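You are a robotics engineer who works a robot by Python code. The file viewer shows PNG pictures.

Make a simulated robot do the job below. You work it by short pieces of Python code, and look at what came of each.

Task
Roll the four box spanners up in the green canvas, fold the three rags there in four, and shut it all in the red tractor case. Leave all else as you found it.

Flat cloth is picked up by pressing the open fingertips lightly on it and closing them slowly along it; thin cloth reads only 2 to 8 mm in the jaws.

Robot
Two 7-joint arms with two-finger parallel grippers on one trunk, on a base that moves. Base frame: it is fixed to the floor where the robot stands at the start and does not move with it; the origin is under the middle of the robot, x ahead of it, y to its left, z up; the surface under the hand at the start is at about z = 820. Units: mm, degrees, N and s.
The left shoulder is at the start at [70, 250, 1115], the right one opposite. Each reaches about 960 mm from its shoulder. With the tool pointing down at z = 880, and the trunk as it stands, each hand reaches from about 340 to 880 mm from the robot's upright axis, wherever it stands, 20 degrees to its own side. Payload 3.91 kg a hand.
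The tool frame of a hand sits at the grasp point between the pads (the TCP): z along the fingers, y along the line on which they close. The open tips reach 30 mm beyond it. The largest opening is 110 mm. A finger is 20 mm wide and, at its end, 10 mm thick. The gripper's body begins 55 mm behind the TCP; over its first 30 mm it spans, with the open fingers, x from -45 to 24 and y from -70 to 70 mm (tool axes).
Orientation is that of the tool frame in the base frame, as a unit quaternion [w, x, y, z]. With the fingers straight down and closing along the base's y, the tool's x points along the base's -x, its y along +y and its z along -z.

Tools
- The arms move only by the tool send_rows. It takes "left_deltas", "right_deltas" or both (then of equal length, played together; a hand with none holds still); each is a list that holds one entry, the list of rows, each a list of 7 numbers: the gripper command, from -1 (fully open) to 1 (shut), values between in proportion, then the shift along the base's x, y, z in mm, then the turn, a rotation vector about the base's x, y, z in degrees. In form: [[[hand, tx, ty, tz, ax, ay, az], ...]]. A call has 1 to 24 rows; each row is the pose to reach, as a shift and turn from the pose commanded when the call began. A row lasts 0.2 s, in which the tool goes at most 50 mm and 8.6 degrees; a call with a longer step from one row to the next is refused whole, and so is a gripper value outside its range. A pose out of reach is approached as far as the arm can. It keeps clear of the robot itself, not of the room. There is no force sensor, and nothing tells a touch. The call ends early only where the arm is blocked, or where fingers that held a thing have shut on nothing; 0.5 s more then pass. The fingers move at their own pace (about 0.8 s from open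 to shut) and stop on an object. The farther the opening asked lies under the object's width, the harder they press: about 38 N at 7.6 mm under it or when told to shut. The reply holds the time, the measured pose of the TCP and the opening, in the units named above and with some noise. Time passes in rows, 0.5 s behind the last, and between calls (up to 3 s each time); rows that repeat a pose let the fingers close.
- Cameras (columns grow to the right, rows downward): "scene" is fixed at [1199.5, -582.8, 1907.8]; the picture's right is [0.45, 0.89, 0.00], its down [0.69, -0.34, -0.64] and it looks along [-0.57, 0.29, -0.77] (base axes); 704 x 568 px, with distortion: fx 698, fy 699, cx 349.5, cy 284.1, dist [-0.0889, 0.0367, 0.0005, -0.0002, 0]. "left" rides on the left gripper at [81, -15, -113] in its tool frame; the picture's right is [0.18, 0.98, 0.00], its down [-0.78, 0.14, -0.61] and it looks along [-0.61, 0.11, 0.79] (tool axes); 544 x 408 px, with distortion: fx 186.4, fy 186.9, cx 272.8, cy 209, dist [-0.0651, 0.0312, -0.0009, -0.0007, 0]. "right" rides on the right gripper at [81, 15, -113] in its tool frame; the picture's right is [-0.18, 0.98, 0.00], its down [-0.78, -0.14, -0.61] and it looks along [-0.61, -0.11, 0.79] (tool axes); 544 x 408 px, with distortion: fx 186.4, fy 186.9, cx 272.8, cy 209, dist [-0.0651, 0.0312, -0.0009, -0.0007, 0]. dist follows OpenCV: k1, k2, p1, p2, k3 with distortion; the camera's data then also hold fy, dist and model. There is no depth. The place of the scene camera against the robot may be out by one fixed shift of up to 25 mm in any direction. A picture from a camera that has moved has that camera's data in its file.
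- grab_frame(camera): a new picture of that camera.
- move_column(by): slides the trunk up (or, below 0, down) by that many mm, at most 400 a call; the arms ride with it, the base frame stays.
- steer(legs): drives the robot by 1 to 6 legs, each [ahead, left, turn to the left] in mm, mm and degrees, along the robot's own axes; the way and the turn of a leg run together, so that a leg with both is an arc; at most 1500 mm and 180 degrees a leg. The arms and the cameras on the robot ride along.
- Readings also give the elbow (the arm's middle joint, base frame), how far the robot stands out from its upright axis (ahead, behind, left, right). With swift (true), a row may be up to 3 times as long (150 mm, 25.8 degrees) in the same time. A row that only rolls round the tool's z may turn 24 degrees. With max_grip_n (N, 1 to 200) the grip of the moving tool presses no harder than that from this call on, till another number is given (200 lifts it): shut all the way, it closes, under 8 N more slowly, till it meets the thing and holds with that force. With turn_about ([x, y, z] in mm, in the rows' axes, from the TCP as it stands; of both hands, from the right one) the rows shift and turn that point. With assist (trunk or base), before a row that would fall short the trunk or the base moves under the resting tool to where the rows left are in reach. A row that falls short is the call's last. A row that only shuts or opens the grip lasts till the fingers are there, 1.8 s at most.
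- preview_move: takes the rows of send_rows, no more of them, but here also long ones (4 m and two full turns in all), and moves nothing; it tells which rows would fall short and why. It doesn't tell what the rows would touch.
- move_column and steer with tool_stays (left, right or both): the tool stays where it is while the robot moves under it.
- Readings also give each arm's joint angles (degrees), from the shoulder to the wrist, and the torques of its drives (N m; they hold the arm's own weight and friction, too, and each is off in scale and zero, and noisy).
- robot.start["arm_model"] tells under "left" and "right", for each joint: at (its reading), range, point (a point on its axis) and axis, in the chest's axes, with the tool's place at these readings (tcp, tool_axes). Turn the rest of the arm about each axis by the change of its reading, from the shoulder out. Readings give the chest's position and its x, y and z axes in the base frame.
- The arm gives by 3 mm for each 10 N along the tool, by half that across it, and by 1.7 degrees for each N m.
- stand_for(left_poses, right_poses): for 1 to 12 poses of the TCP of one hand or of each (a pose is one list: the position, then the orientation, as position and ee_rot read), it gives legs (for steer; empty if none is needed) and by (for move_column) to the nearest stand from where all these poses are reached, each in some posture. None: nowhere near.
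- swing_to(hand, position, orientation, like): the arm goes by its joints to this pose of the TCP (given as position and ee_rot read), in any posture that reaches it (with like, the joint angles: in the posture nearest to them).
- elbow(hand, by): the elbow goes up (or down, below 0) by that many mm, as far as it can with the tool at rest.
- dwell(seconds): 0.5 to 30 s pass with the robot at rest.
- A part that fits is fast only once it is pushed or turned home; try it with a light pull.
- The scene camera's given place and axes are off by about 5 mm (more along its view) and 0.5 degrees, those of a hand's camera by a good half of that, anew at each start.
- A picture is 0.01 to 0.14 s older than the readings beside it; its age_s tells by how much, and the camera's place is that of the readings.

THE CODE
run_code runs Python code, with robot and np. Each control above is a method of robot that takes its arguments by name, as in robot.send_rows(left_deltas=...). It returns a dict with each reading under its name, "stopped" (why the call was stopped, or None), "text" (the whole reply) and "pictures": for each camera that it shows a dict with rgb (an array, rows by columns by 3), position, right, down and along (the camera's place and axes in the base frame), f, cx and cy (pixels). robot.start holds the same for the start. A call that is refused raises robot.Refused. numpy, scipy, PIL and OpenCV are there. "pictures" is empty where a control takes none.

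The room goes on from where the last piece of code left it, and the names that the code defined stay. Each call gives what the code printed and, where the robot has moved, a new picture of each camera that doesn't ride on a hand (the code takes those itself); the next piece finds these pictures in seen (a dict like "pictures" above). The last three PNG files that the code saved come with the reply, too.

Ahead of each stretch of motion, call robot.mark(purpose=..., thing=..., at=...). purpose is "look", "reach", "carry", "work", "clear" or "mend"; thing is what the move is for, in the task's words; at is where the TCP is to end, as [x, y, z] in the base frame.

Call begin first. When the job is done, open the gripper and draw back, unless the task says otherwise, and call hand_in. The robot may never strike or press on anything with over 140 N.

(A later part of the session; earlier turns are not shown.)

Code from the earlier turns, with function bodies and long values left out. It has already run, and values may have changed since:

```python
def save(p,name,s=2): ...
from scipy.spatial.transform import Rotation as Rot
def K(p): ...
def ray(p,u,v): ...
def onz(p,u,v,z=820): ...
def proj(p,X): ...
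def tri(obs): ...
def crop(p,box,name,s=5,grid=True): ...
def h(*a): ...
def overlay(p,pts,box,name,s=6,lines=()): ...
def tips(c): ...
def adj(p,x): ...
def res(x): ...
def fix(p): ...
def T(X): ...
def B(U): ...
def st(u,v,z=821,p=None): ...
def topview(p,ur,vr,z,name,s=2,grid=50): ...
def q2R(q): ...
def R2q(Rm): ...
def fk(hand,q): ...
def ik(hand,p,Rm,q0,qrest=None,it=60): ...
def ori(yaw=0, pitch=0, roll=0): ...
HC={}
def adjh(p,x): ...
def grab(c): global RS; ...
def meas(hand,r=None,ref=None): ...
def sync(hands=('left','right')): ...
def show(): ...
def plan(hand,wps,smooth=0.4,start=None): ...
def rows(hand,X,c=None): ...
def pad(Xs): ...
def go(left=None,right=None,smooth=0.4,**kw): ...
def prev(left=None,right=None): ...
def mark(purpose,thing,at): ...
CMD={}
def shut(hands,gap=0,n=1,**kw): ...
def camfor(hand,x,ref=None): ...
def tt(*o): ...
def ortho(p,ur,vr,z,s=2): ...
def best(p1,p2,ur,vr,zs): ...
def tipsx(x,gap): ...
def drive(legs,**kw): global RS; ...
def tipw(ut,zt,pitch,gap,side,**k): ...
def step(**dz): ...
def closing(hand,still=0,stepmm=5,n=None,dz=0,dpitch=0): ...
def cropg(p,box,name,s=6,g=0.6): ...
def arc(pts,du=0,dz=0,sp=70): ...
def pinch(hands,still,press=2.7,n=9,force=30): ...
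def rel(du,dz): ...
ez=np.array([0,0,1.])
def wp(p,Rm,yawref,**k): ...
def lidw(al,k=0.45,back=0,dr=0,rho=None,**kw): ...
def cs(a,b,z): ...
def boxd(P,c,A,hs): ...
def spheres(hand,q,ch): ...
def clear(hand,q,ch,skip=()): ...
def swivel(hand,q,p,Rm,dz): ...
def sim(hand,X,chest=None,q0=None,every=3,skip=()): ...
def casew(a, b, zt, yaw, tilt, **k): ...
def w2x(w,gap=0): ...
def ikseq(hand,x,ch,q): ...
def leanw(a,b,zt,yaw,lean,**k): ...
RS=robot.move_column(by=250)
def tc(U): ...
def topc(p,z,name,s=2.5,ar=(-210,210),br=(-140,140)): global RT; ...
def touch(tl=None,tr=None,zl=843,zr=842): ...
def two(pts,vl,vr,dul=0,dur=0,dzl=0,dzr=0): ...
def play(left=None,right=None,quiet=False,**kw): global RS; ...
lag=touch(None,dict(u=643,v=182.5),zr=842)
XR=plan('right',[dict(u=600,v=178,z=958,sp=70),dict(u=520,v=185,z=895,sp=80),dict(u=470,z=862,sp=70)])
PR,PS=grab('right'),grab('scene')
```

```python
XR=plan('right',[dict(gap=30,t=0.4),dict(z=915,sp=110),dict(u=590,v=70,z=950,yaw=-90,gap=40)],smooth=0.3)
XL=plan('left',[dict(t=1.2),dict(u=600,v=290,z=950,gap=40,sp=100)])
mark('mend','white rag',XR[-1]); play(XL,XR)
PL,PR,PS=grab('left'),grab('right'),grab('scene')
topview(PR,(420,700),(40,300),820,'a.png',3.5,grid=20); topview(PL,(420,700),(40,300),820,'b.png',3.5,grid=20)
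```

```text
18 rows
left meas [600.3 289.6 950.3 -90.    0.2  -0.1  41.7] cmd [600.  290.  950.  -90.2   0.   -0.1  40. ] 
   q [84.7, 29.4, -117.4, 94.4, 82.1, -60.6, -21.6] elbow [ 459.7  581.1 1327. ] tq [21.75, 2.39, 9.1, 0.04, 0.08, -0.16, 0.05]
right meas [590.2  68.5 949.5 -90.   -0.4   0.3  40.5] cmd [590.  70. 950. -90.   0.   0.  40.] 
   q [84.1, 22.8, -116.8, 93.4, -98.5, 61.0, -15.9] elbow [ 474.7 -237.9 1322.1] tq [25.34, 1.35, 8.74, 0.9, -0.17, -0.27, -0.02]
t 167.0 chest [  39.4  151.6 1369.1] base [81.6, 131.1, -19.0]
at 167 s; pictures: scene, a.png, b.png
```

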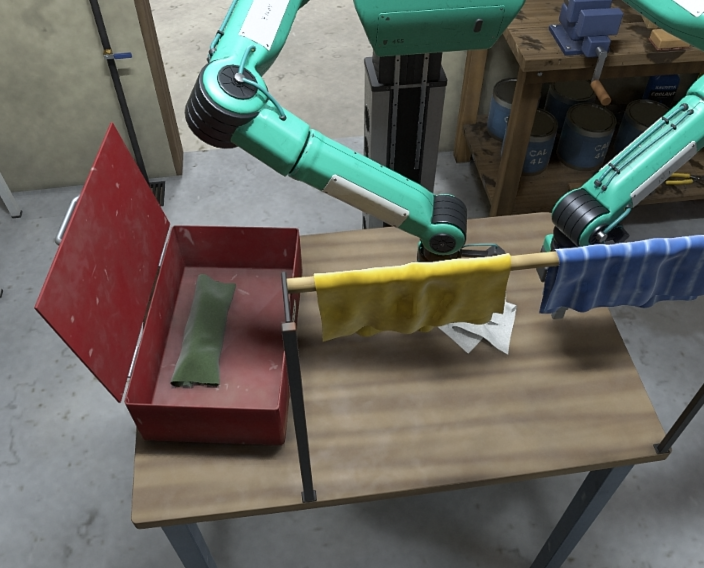

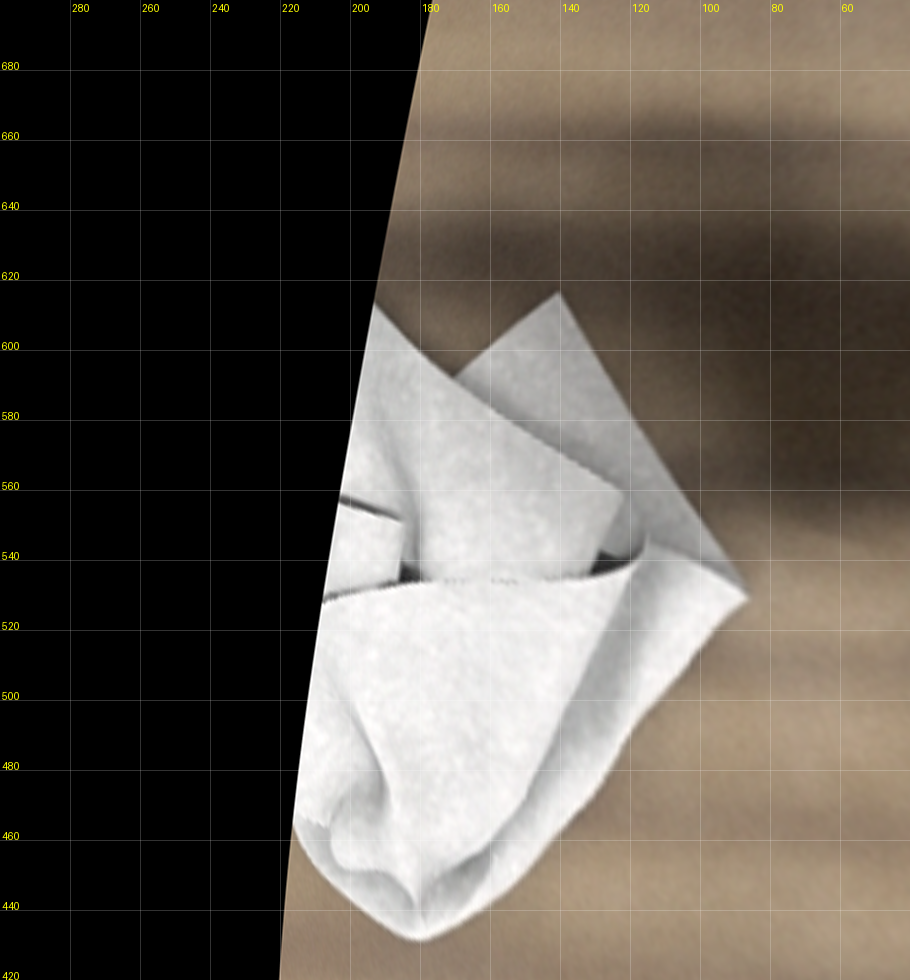

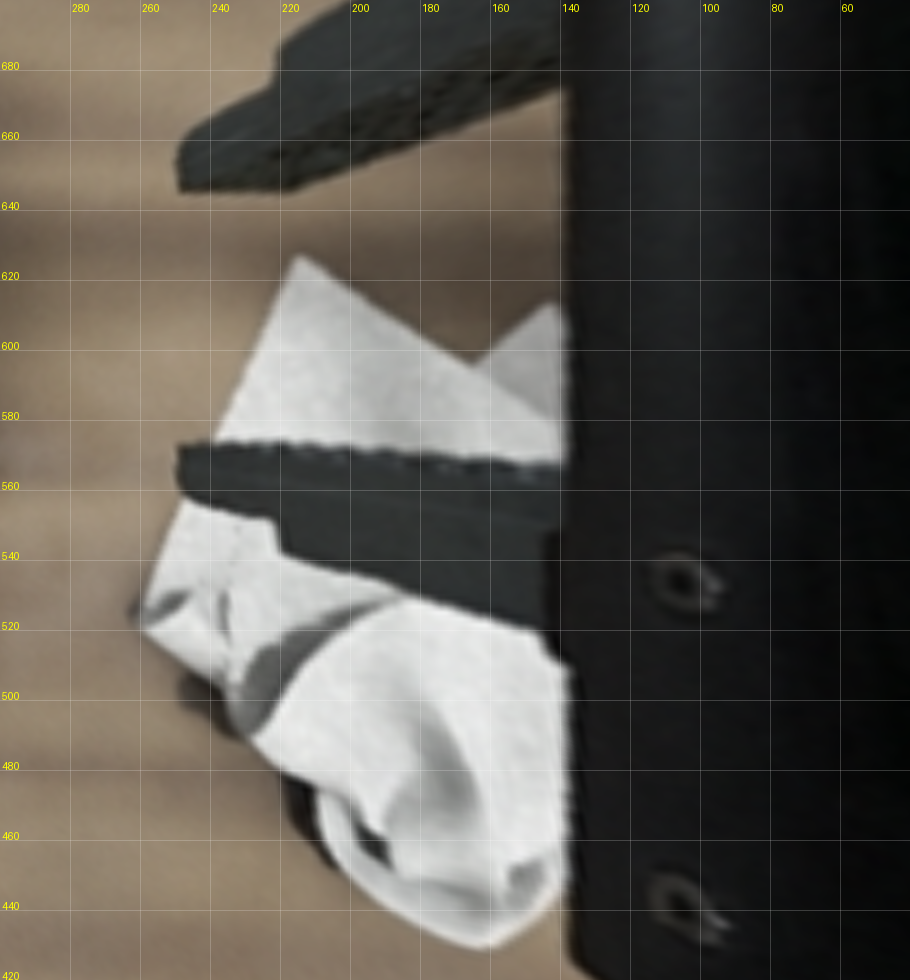

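```python
def edgepose(corner,along,inward,off=20,gap=42,out=3):
    """fingertip centre and yaw for a pinch across an edge; the tool's +y points outward"""
    al=np.array(along,float); al/=np.linalg.norm(al); n=np.array([al[1],-al[0]])
    if n@np.array(inward,float)>0: n=-n
    c=np.array(corner,float)+off*al+n*(out-gap/2)
    return c,np.degrees(np.arctan2(n[1],n[0]))-90
c,yw=edgepose((627,214),(-67,-92),(-1,1)); print(c,yw)
XL=plan('left',[dict(u=c[0],v=c[1],z=880,yaw=yw,gap=42,sp=100)])
XR=plan('right',[dict(v=20,u=585,sp=80)])
sim('left',XL,every=9); prev(XL,XR)
mark('mend','white rag',XL[-1]); play(XL,XR,quiet=True)
PL=grab('left'); im=topview(PL,(520,680),(120,300),818,'a.png',4,grid=20); show()
```

```text
[600.7 208.4] -126.06438615741826
[600. 286. 947. -92.   0.  -0.] q [  84.   28. -118.   93.   82.  -60.  -24.] e 0 elb [ 463.  576. 1323.] (100, 'blue', 'wrist')
[ 601.  208.  880. -126.    0.   -0.] q [  77.   16. -119.   81.   81.  -56.  -55.] e 0 elb [ 484.  493. 1276.] (109, 'blue', 'wrist')
worst (100, 'blue', 'wrist', 0)
every row is in reach
left meas [ 600.9  208.1  880.4 -126.     0.2    0.    41.7] cmd [ 600.7  208.4  880.  -126.1    0.    -0.1   42. ] 
   q [77.8, 16.3, -118.8, 82.4, 80.9, -56.9, -54.0] elbow [ 482.2  495.7 1278.1] tq [22.79, 1.71, 8.2, 0.42, 0.05, -0.07, -0.04]
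right meas [585.3  19.1 948.8 -89.9  -0.3   0.4  40.5] cmd [585.  20. 950. -90.   0.   0.  40.] 
   q [85.4, 28.8, -118.9, 96.9, -99.2, 59.3, -18.4] elbow [ 459.3 -276.9 1331.2] tq [24.02, 0.83, 9.04, 0.7, -0.15, -0.24, 0.02]
t 169.6 chest [  39.5  150.8 1368.7] base [81.6, 131.1, -19.0]
at 170 s; pictures: scene, a.png
```

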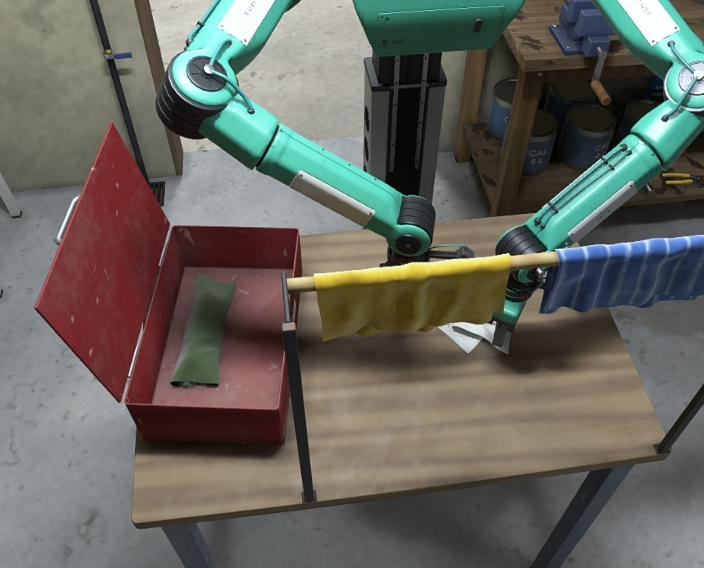

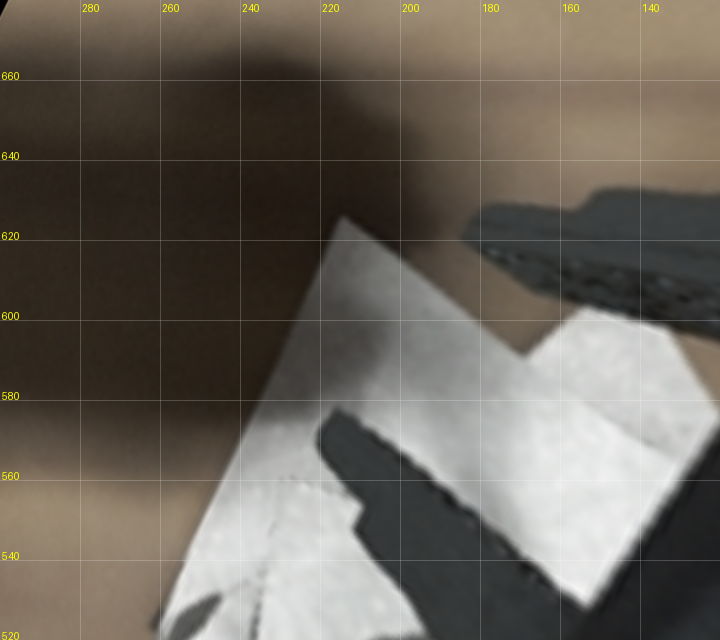

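```python
def tiltw(c,zt,yaw,tilt,**k):
    """fingertip centre c=(u,v) at height zt; tilt>0: the body leans toward the tool's +y"""
    R0=ori(yaw); ax=np.cross(ez,R0[:,1]); Rm=Rot.from_rotvec(ax*np.radians(tilt)).as_matrix()@R0
    return wp(np.array([c[0],c[1],zt])-30*Rm[:,2],Rm,yaw,**k)
def nz(w): w=dict(w); w.pop('z'); return w
c,yw=edgepose((626,214),(-35,-45),(-1,1),off=18)
lag=touch(nz(tiltw(c,816,yw,1.5)),None,zl=843)
if lag['left']>1.8:
    pinch(['left'],-1,press=2.5,n=8)
    if RS['left_finger_gap']>1:
        go([dict(z=862,sp=60),dict(u=625,v=345,z=872,yaw=-90,pitch=0,roll=0,sp=100)])
        PR,PS=grab('right'),grab('scene'); topview(PS,(520,720),(40,400),818,'a.png',3,grid=20); topview(PR,(420,700),(40,300),818,'b.png',3,grid=20)
```

```text
lag {'left': np.float64(4.1)} [array([ 601. ,  210.6,  847.1, -127.6,    1.3,    0.8,   41.5])]
8 rows
left meas [ 587.6  220.9  847.8 -127.7    1.3    0.8    2.2] cmd [ 586.6  221.9  844.6 -127.9    1.2    0.9    0. ] 
   q [75.2, 16.4, -120.5, 80.8, 80.0, -55.3, -56.2] elbow [ 477.8  496.3 1260.1] tq [18.11, 2.93, 5.73, 0.06, -0.03, -0.39, 0.05]
right meas [585.1  18.9 949.1 -89.9  -0.3   0.4  40.5] cmd [585.  20. 950. -90.   0.   0.  40.] 
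   q [85.4, 28.8, -118.9, 96.9, -99.2, 59.3, -18.5] elbow [ 459.3 -276.9 1331.2] tq [24.41, 0.93, 9.17, 0.74, -0.08, -0.22, 0.02]
t 173.0 chest [  38.9  150.3 1368.5] base [81.6, 131.1, -19.0]
10 rows
left meas [624.9 344.6 872.2 -89.8   0.   -0.    2.4] cmd [625. 345. 872. -90.   0.   0.   0.] 
   q [78.2, 30.4, -119.6, 83.5, 81.9, -53.7, -31.0] elbow [ 448.8  588.  1286.1] tq [22.08, 3.33, 8.53, 0.15, 0.01, -0.19, 0.09]
right meas [585.5  19.5 949.  -90.   -0.4   0.3  40.5] cmd [585.  20. 950. -90.   0.   0.  40.] 
   q [85.5, 28.8, -118.9, 97.1, -99.2, 59.4, -18.4] elbow [ 459.1 -276.9 1330. ] tq [24.18, 0.81, 8.94, 0.63, -0.08, -0.23, 0.02]
t 176.2 chest [  39.6  151.3 1367.3] base [81.6, 131.1, -19.0]
at 176 s; pictures: scene, a.png, b.png
```

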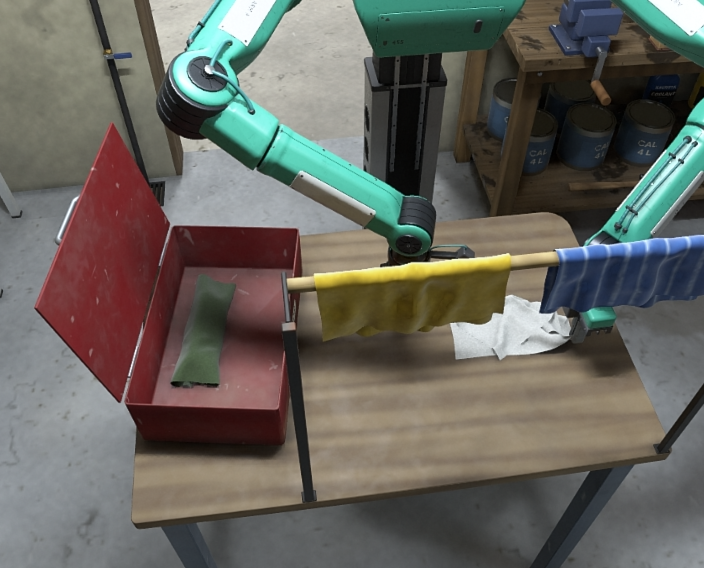

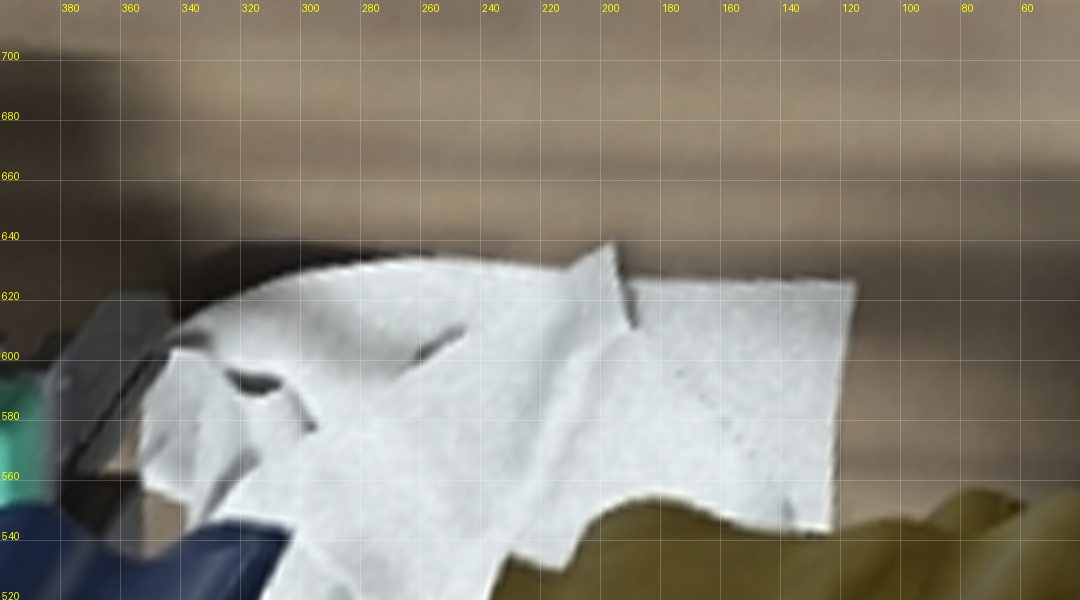

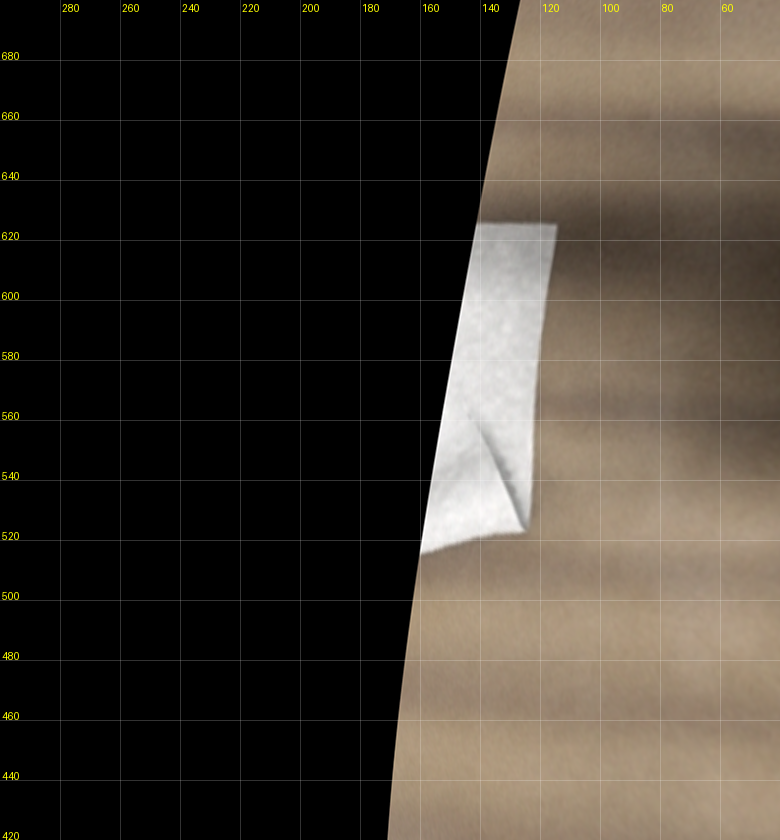

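```python
c,yw=edgepose((625.5,114.5),(0,1),(-1,0),off=19); print(c,yw)
mark('mend','white rag',[*c,845])
go(None,[dict(tiltw(c,845,yw,1.5),gap=42,sp=130)],quiet=True)
lag=touch(None,nz(tiltw(c,816,yw,1.5)),zr=842)
if lag['right']>1.8:
    pinch(['right'],-1,press=2.5,n=8)
    PL,PR,PS=grab('left'),grab('right'),grab('scene'); save(PL,'left.png'); save(PR,'right.png')
```

```text
[607.5 133.5] -90.0
lag {'right': np.float64(3.4)} [array([609.3, 133. , 845.4, -90.1,   1.4,   0.4,  40.6])]
8 rows
left meas [624.8 345.4 872.2 -89.6   0.   -0.    2.4] cmd [625. 345. 872. -90.   0.   0.   0.] 
   q [78.1, 30.4, -119.6, 83.5, 81.9, -53.7, -31.0] elbow [ 448.8  588.  1286.1] tq [21.61, 2.84, 8.33, -0.9, 0.01, -0.2, 0.13]
right meas [591.9 133.7 846.  -90.4   1.1  -0.    9.2] cmd [590.  133.5 842.9 -90.    1.5   0.    0. ] 
   q [73.5, 10.2, -118.3, 75.5, -99.1, 56.6, -17.9] elbow [ 480.  -153.  1246.2] tq [21.14, -0.49, 5.62, 1.04, -0.06, -0.19, -0.01]
t 182.4 chest [  38.8  152.1 1367.9] base [81.6, 131.1, -19.0]
at 182 s; pictures: scene, left.png, right.png
```

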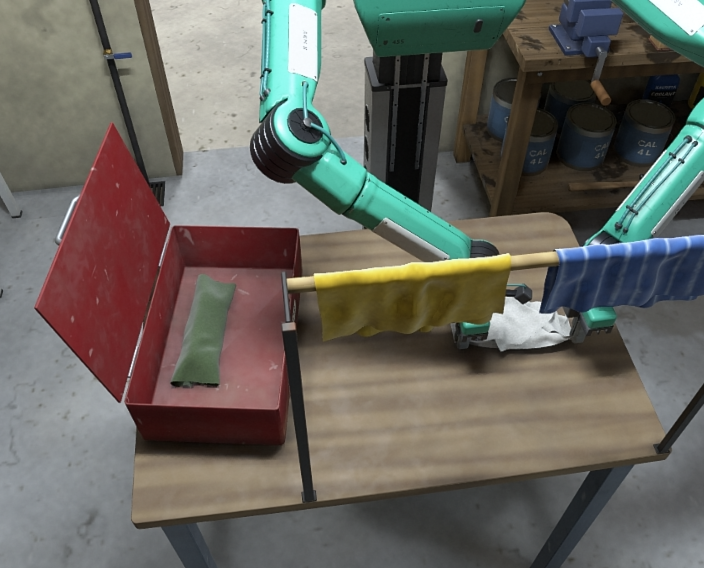

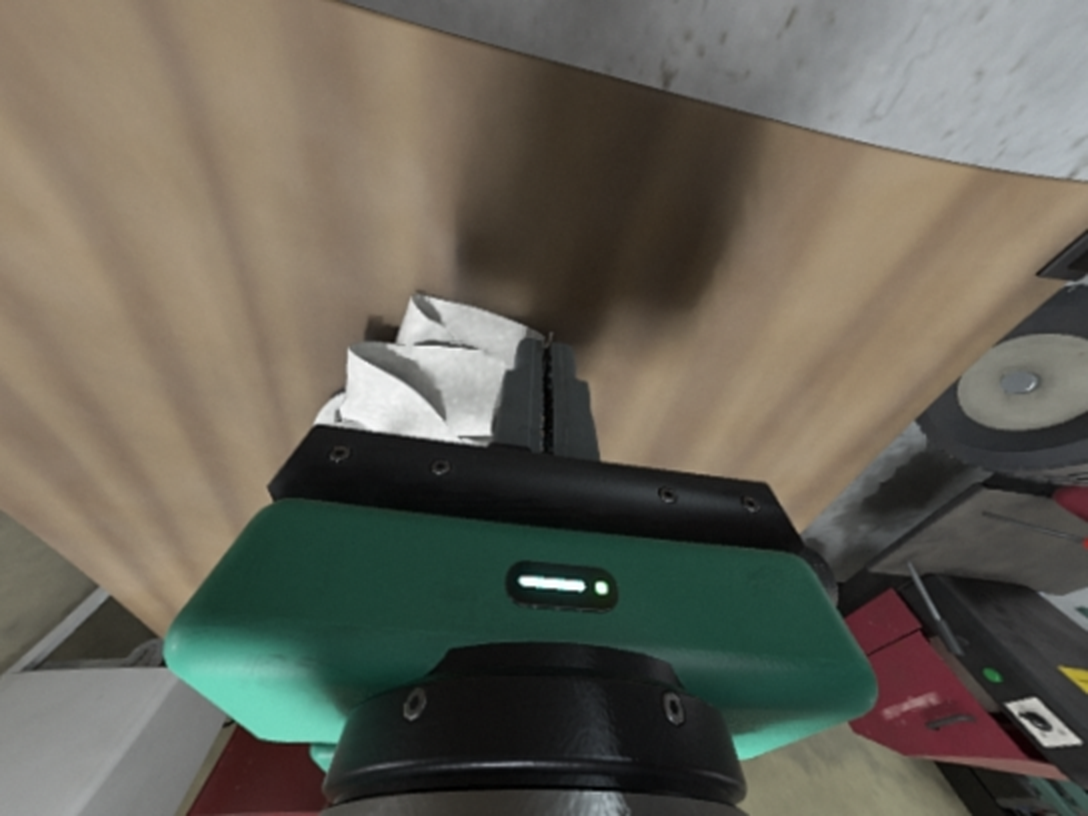

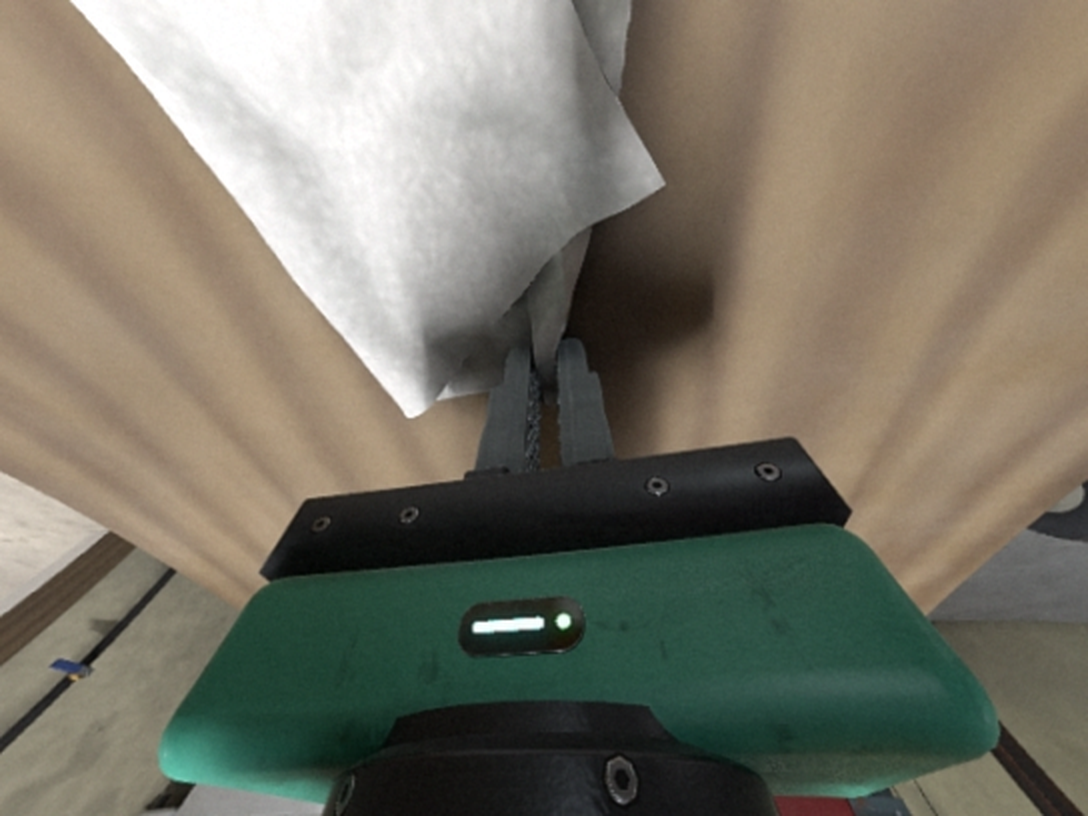

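```python
r=robot.grab_frame(camera='right'); print(r.get('right_finger_gap'),r['text'][:300]); PR=adjh(r['pictures']['right'],HC['right']); cropg(PR,(190,80,350,230),'a.png',6,0.7)
```

```text
None taken
at 182 s; pictures: a.png
```

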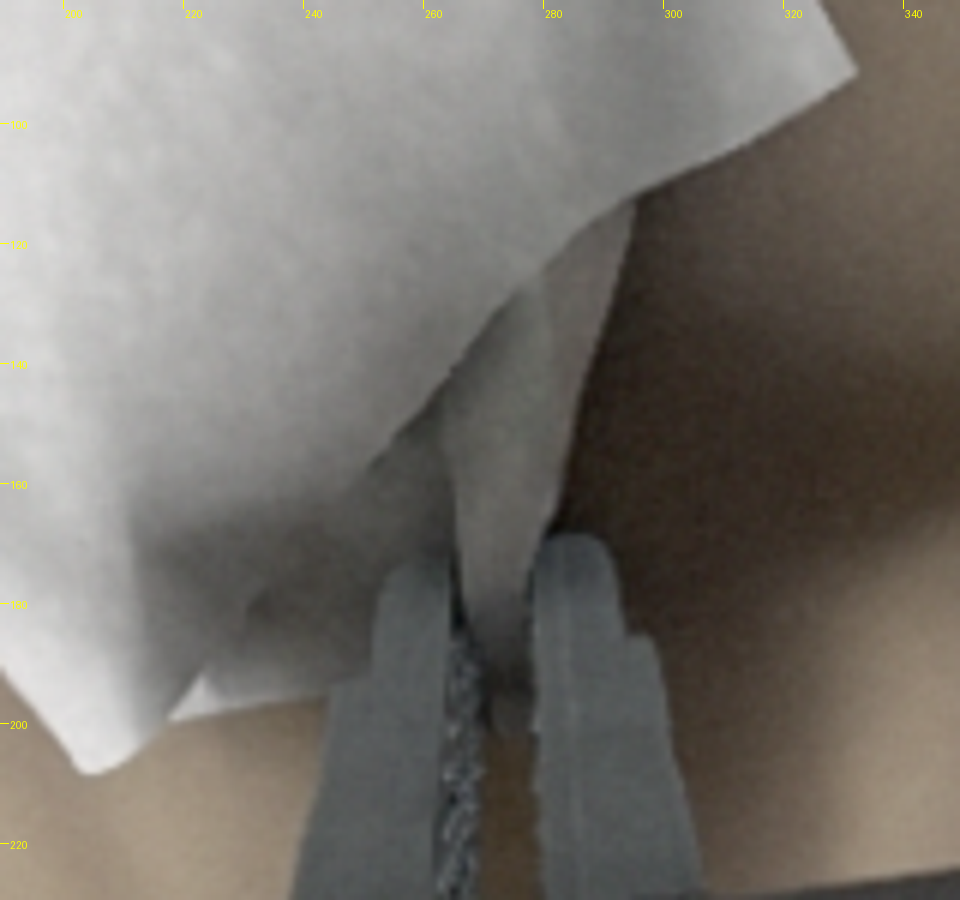

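```python
shut(['right'],max_grip_n=30)
```

```text
1 rows
left meas [624.8 345.3 872.1 -89.6   0.   -0.    2.4] cmd [625. 345. 872. -90.   0.   0.   0.] 
   q [78.1, 30.4, -119.6, 83.5, 81.9, -53.7, -31.0] elbow [ 448.8  588.  1286.1] tq [22.54, 2.63, 8.1, -0.58, 0.03, -0.08, 0.02]
right meas [592.  133.4 846.  -90.2   1.4   0.4   9. ] cmd [590.  133.5 842.9 -90.    1.5   0.    0. ] 
   q [73.4, 10.4, -118.1, 75.5, -98.8, 56.4, -18.5] elbow [ 479.3 -155.  1246. ] tq [20.83, -0.09, 6.03, 1.21, -0.03, -0.15, 0.05]
t 183.2 chest [  38.9  152.4 1367.9] base [81.6, 131.1, -19.0]
at 183 s; pictures: scene
```

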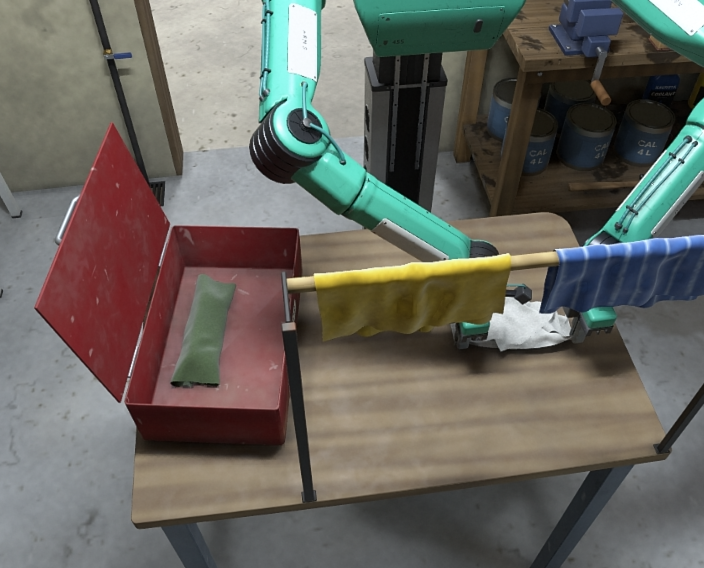

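```python
XL=plan('left',[dict(u=615,z=890,sp=50),dict(u=630,v=348,z=1115,sp=120)])
XR=plan('right',[dict(u=605,z=889,pitch=0,v=131,sp=90),dict(u=628,v=129,z=1114,sp=120)])
mark('mend','white rag',XR[-1]); play(XL,XR)
PL,PR,PS=grab('left'),grab('right'),grab('scene'); save(PL,'left.png'); save(PR,'right.png')
```

```text
15 rows
left meas [ 630.8  348.3 1115.1  -89.8    0.     0.2    2.4] cmd [ 630.  348. 1115.  -90.    0.    0.    0.] 
   q [99.6, 39.2, -112.3, 99.8, 94.5, -72.8, -31.1] elbow [ 423.2  639.3 1416.1] tq [21.03, -0.18, 10.34, -1.31, -0.07, -0.09, 0.17]
right meas [ 629.4  128.2 1113.4  -90.2    0.1    0.3    9.2] cmd [ 628.  129. 1114.  -90.    0.    0.    0.] 
   q [96.3, 17.7, -107.9, 90.5, -83.9, 73.8, -19.0] elbow [ 487.4 -203.2 1406. ] tq [25.76, 0.75, 10.16, -1.39, -0.09, -0.13, 0.01]
t 186.4 chest [  39.7  152.1 1368.8] base [81.6, 131.1, -19.0]
at 188 s; pictures: scene, left.png, right.png
```

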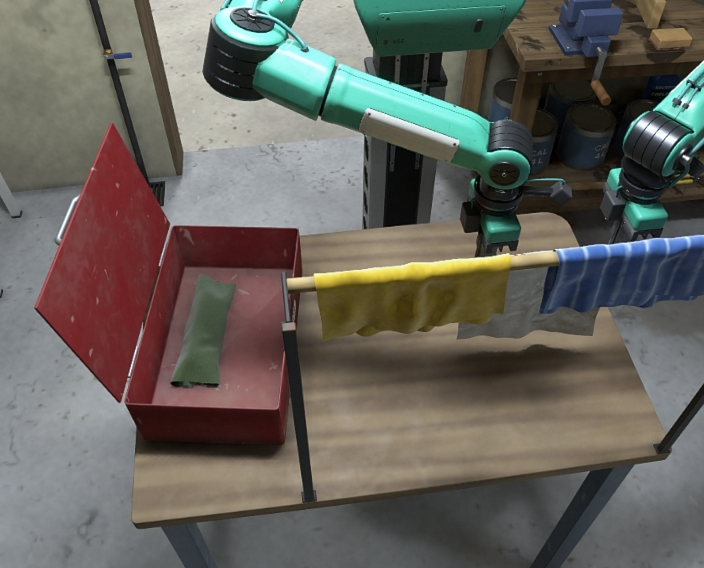

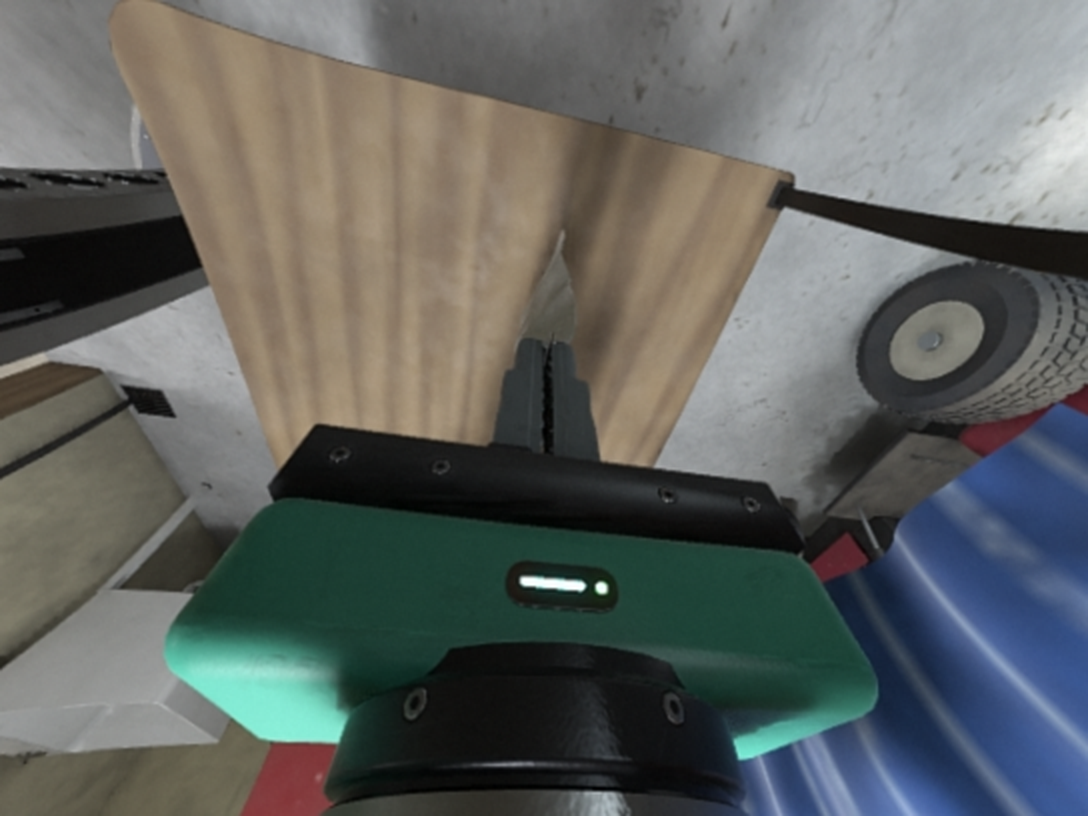

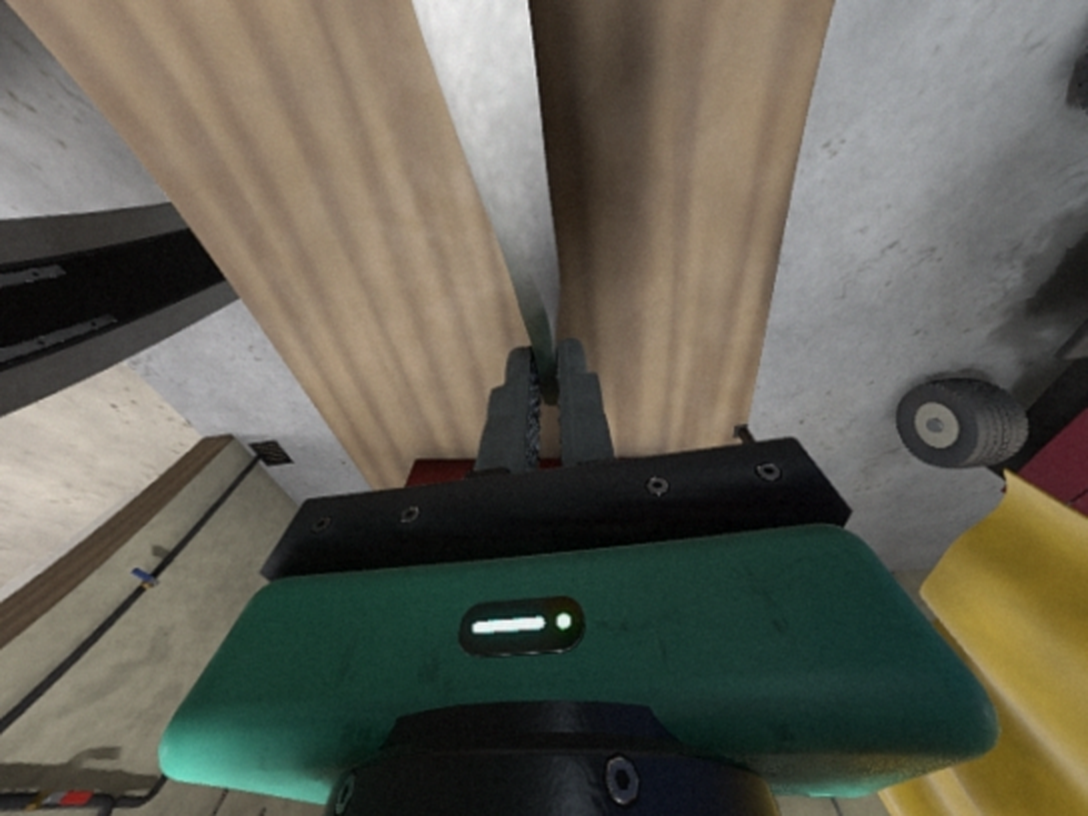

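```python
XL,XR=two([(700,-45,1075,-14,120),(712,-58,1046,-15,80),(690,-58,1028,-14,70),(560,-58,900,0,110)],348,129,1,-2,0,-1.3)
sim('left',XL,every=6); sim('right',XR,every=6); mark('mend','white rag',XR[-1])
play(XL,XR)
PL,PR,PS=grab('left'),grab('right'),grab('scene')
topview(PL,(500,760),(150,360),816.5,'a.png',3,grid=20); topview(PR,(500,760),(10,220),815.5,'b.png',3,grid=20); topview(PS,(520,760),(10,360),817.5,'c.png',3,grid=20)
```

```text
[ 635.  344. 1114.  -90.   -1.    0.] q [  99.   38. -112.   99.   94.  -72.  -31.] e 0 elb [ 429.  635. 1413.] (71, 'blue', 'body')
[ 698.  290. 1070.  -90.  -15.    0.] q [  94.   29. -114.   91.   79.  -62.  -23.] e 0 elb [ 464.  581. 1390.] (23, 'blue', 'body')
[613. 290. 984. -90.  -6.   0.] q [  88.   30. -118.   98.   78.  -60.  -18.] e 0 elb [ 460.  588. 1348.] (106, 'blue', 'wrist')
[561. 290. 930. -90.   0.   0.] q [  83.   30. -120.   99.   77.  -59.  -16.] e 0 elb [ 458.  587. 1316.] (139, 'blue', 'wrist')
worst (20, 'blue', 'body', 5)
[ 633.  125. 1113.  -90.   -1.    0.] q [  96.   18. -108.   90.  -85.   73.  -20.] e 0 elb [ 490. -202. 1406.] (73, 'yellow', 'body')
[ 695.   71. 1068.  -90.  -15.    0.] q [  94.   22. -114.   89. -100.   63.  -19.] e 0 elb [ 482. -231. 1389.] (27, 'yellow', 'body')
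[610.  71. 982. -90.  -6.   0.] q [  87.   23. -117.   95. -102.   61.  -13.] e 0 elb [ 480. -237. 1345.] (110, 'yellow', 'wrist')
[558.  71. 929. -90.   0.   0.] q [  82.   23. -119.   96. -102.   59.  -11.] e 0 elb [ 477. -235. 1311.] (142, 'yellow', 'wrist')
worst (23, 'yellow', 'body', 5)
18 rows
left meas [561.6 289.2 930.4 -90.    0.    0.2   2.4] cmd [561. 290. 930. -90.   0.   0.   0.] 
   q [83.6, 30.2, -120.1, 99.8, 76.9, -58.6, -14.8] elbow [ 455.8  586.2 1319.9] tq [20.64, 2.43, 7.94, 0.55, -0.05, -0.05, 0.15]
right meas [558.4  69.9 928.4 -90.1  -0.3   0.4   9. ] cmd [558.   71.  928.7 -90.    0.    0.    0. ] 
   q [82.6, 22.9, -118.9, 97.0, -102.8, 59.1, -10.5] elbow [ 473.1 -239.7 1311. ] tq [24.28, 1.38, 8.92, 1.1, -0.02, -0.14, -0.02]
t 192.8 chest [  39.3  151.5 1369.2] base [81.6, 131.1, -19.0]
at 193 s; pictures: scene, a.png, b.png, c.png
```

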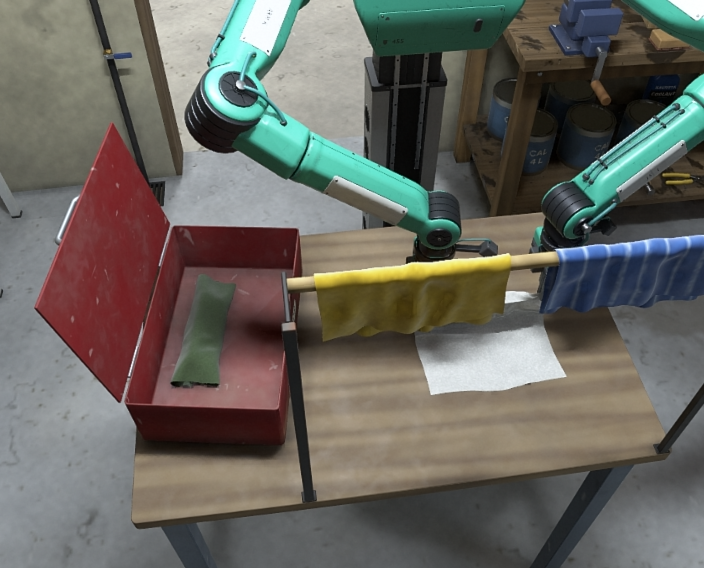

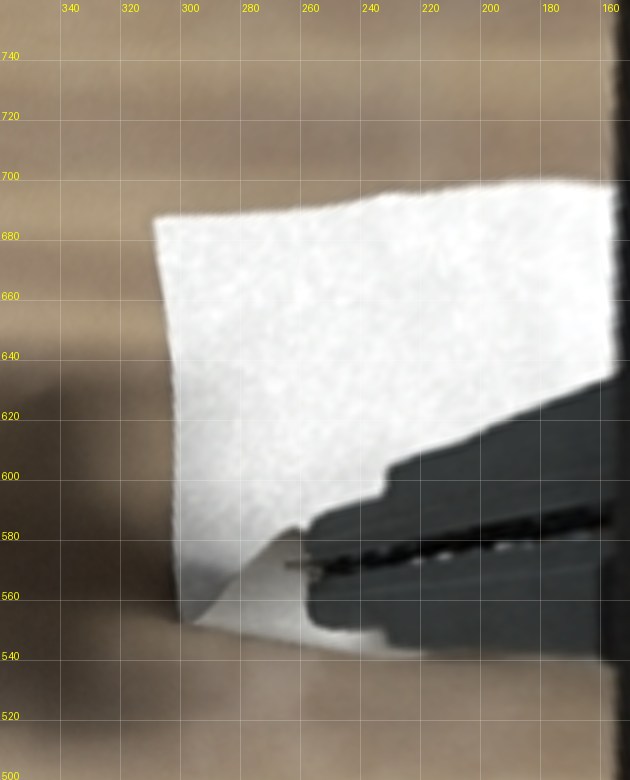

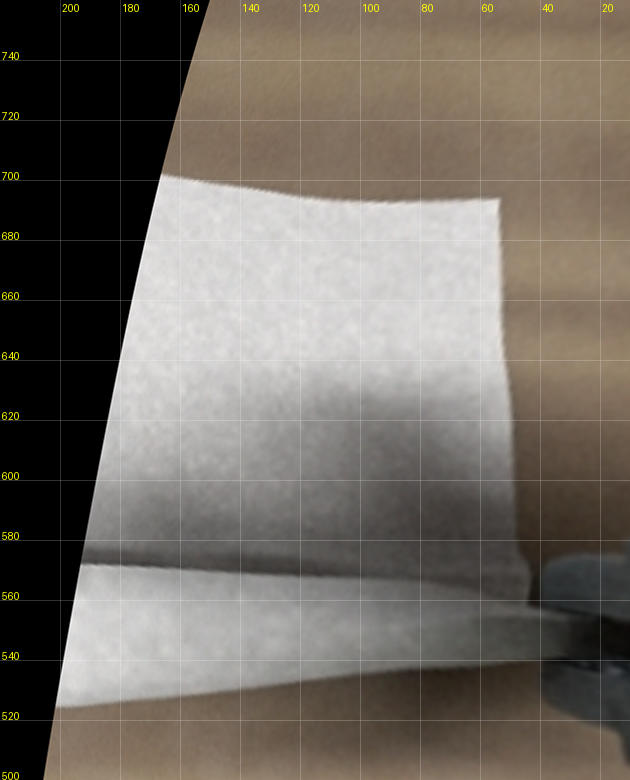

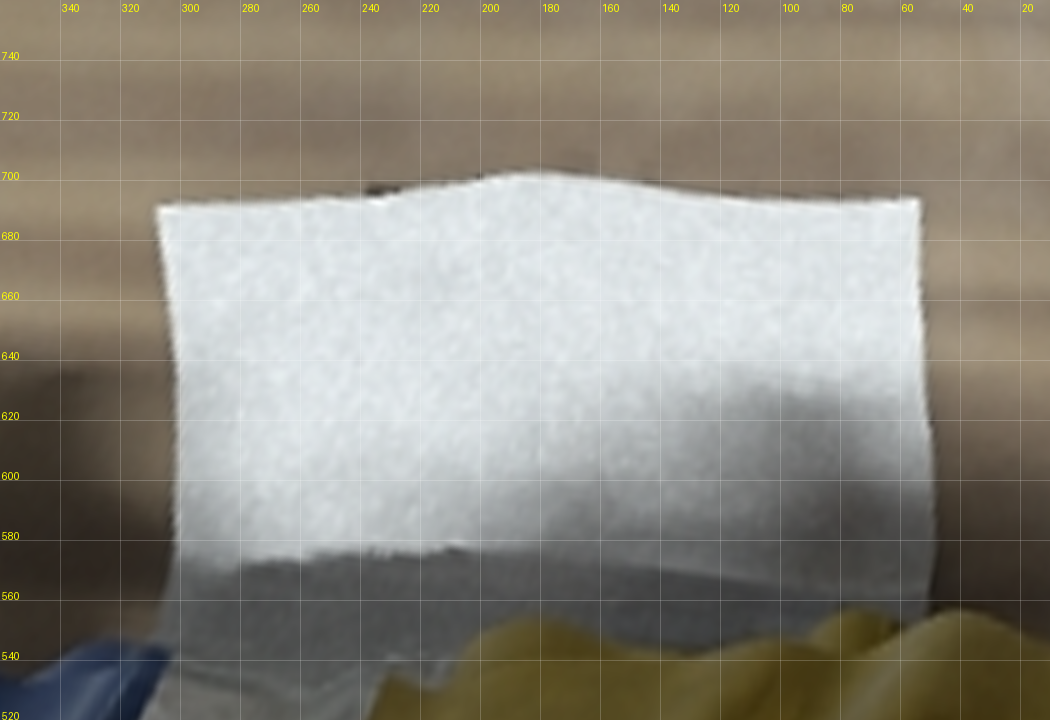

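```python
pts=[(595,-58,893,0,90),(632,-58,862,3,80),(651,-58,836,5,50)]
XL,XR=two(pts,348,131,1,6,0,-1.3); play(XL,XR,quiet=True)
def opening(hand,still,gap,n=3,du=0,dz=0):
    c=CMD[hand].copy(); yd=ori(*c[3:6])[:,1]; g0=RS[hand+'_finger_gap']; out=[]
    for k in range(1,n+1):
        x=c.copy(); x[6]=g0+(gap-g0)*k/n; x[:3]-=still*yd*(x[6]-g0)/2; x[0]+=du*k/n; x[2]+=dz*k/n; out.append(x)
    return np.array(out)
XL,XR=opening('left',-1,50,4,dz=4),opening('right',-1,50,4,dz=4)
XL=np.concatenate([XL,plan('left',[dict(z=915,pitch=0,sp=110)],0.2,start=XL[-1])]); XR=np.concatenate([XR,plan('right',[dict(z=915,pitch=0,sp=110)],0.2,start=XR[-1])])
mark('clear','white rag',XR[-1]); play(XL,XR)
PL,PR,PS=grab('left'),grab('right'),grab('scene')
topview(PL,(520,760),(150,360),818,'a.png',3,grid=20); topview(PR,(520,760),(10,220),817,'b.png',3,grid=20); crop(PS,(400,300,600,420),'c.png',5)
```

```text
8 rows
left meas [679.1 290.  914.8 -90.    0.2  -0.   50.3] cmd [678.3 290.  915.  -90.    0.    0.   50. ] 
   q [80.6, 22.7, -116.1, 74.9, 88.6, -59.1, -35.0] elbow [ 474.4  537.2 1298. ] tq [23.73, 1.26, 8.52, -1.8, 0.09, -0.22, 0.07]
right meas [680.7  72.  914.3 -90.1  -0.1   0.5  50. ] cmd [680.  73. 915. -90.   0.   0.  50.] 
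   q [79.6, 15.7, -114.8, 70.8, -91.0, 60.1, -32.4] elbow [ 484.4 -191.3 1288.9] tq [27.57, 0.94, 8.85, -0.35, 0.0, -0.15, -0.03]
t 197.5 chest [  40.1  151.6 1367.8] base [81.6, 131.1, -19.0]
at 197 s; pictures: scene, a.png, b.png, c.png
```

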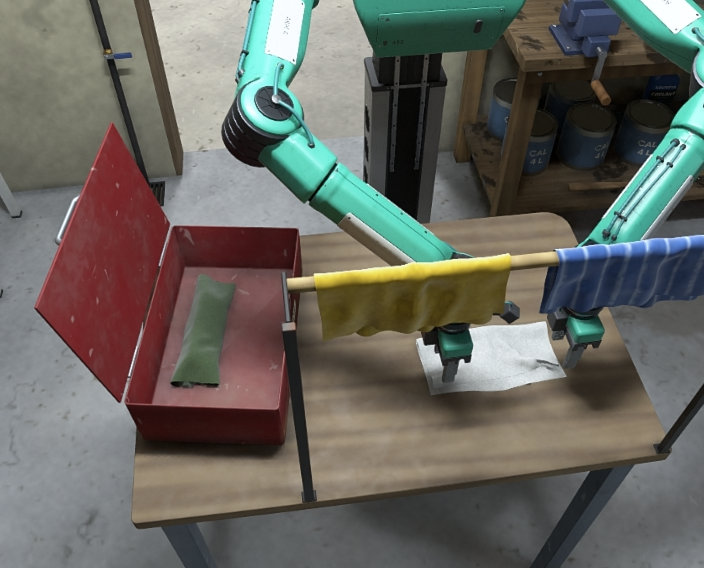

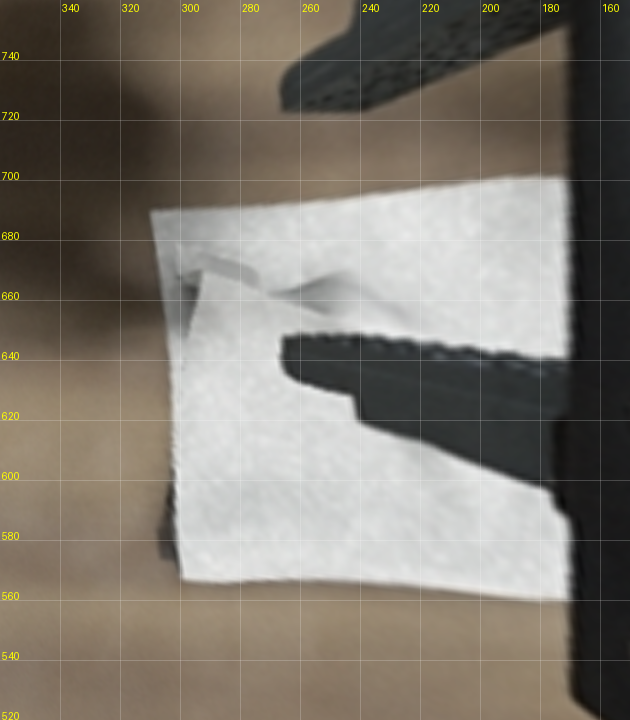

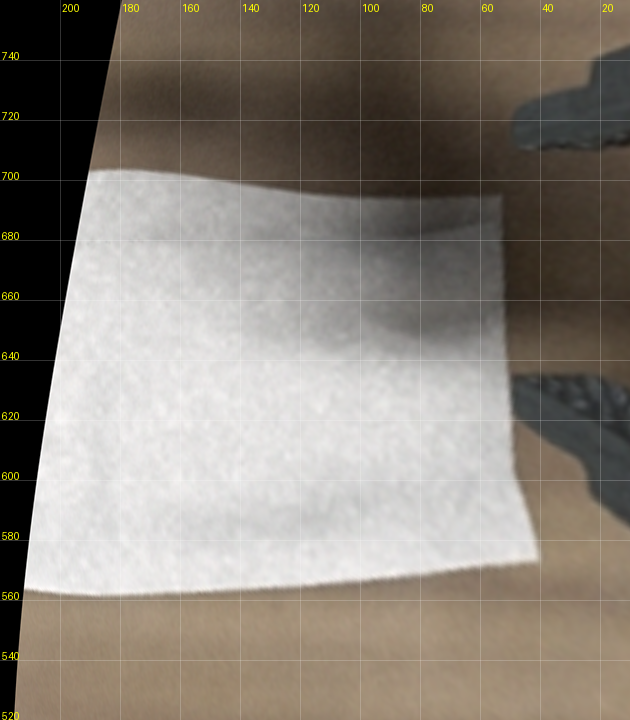

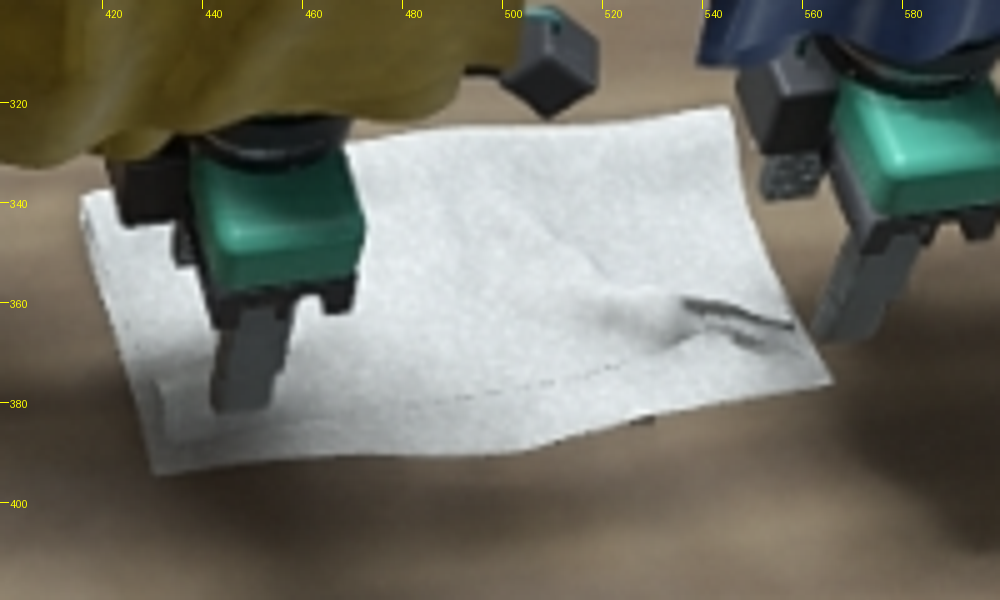

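```python
print(proj(PL,B([665,295,820])))
cropg(PL,(215,105,315,185),'a.png',10,1.3); crop(PS,(510,340,580,390),'b.png',14)
```

```text
[[260.  145.6]]
at 197 s; pictures: a.png, b.png
```

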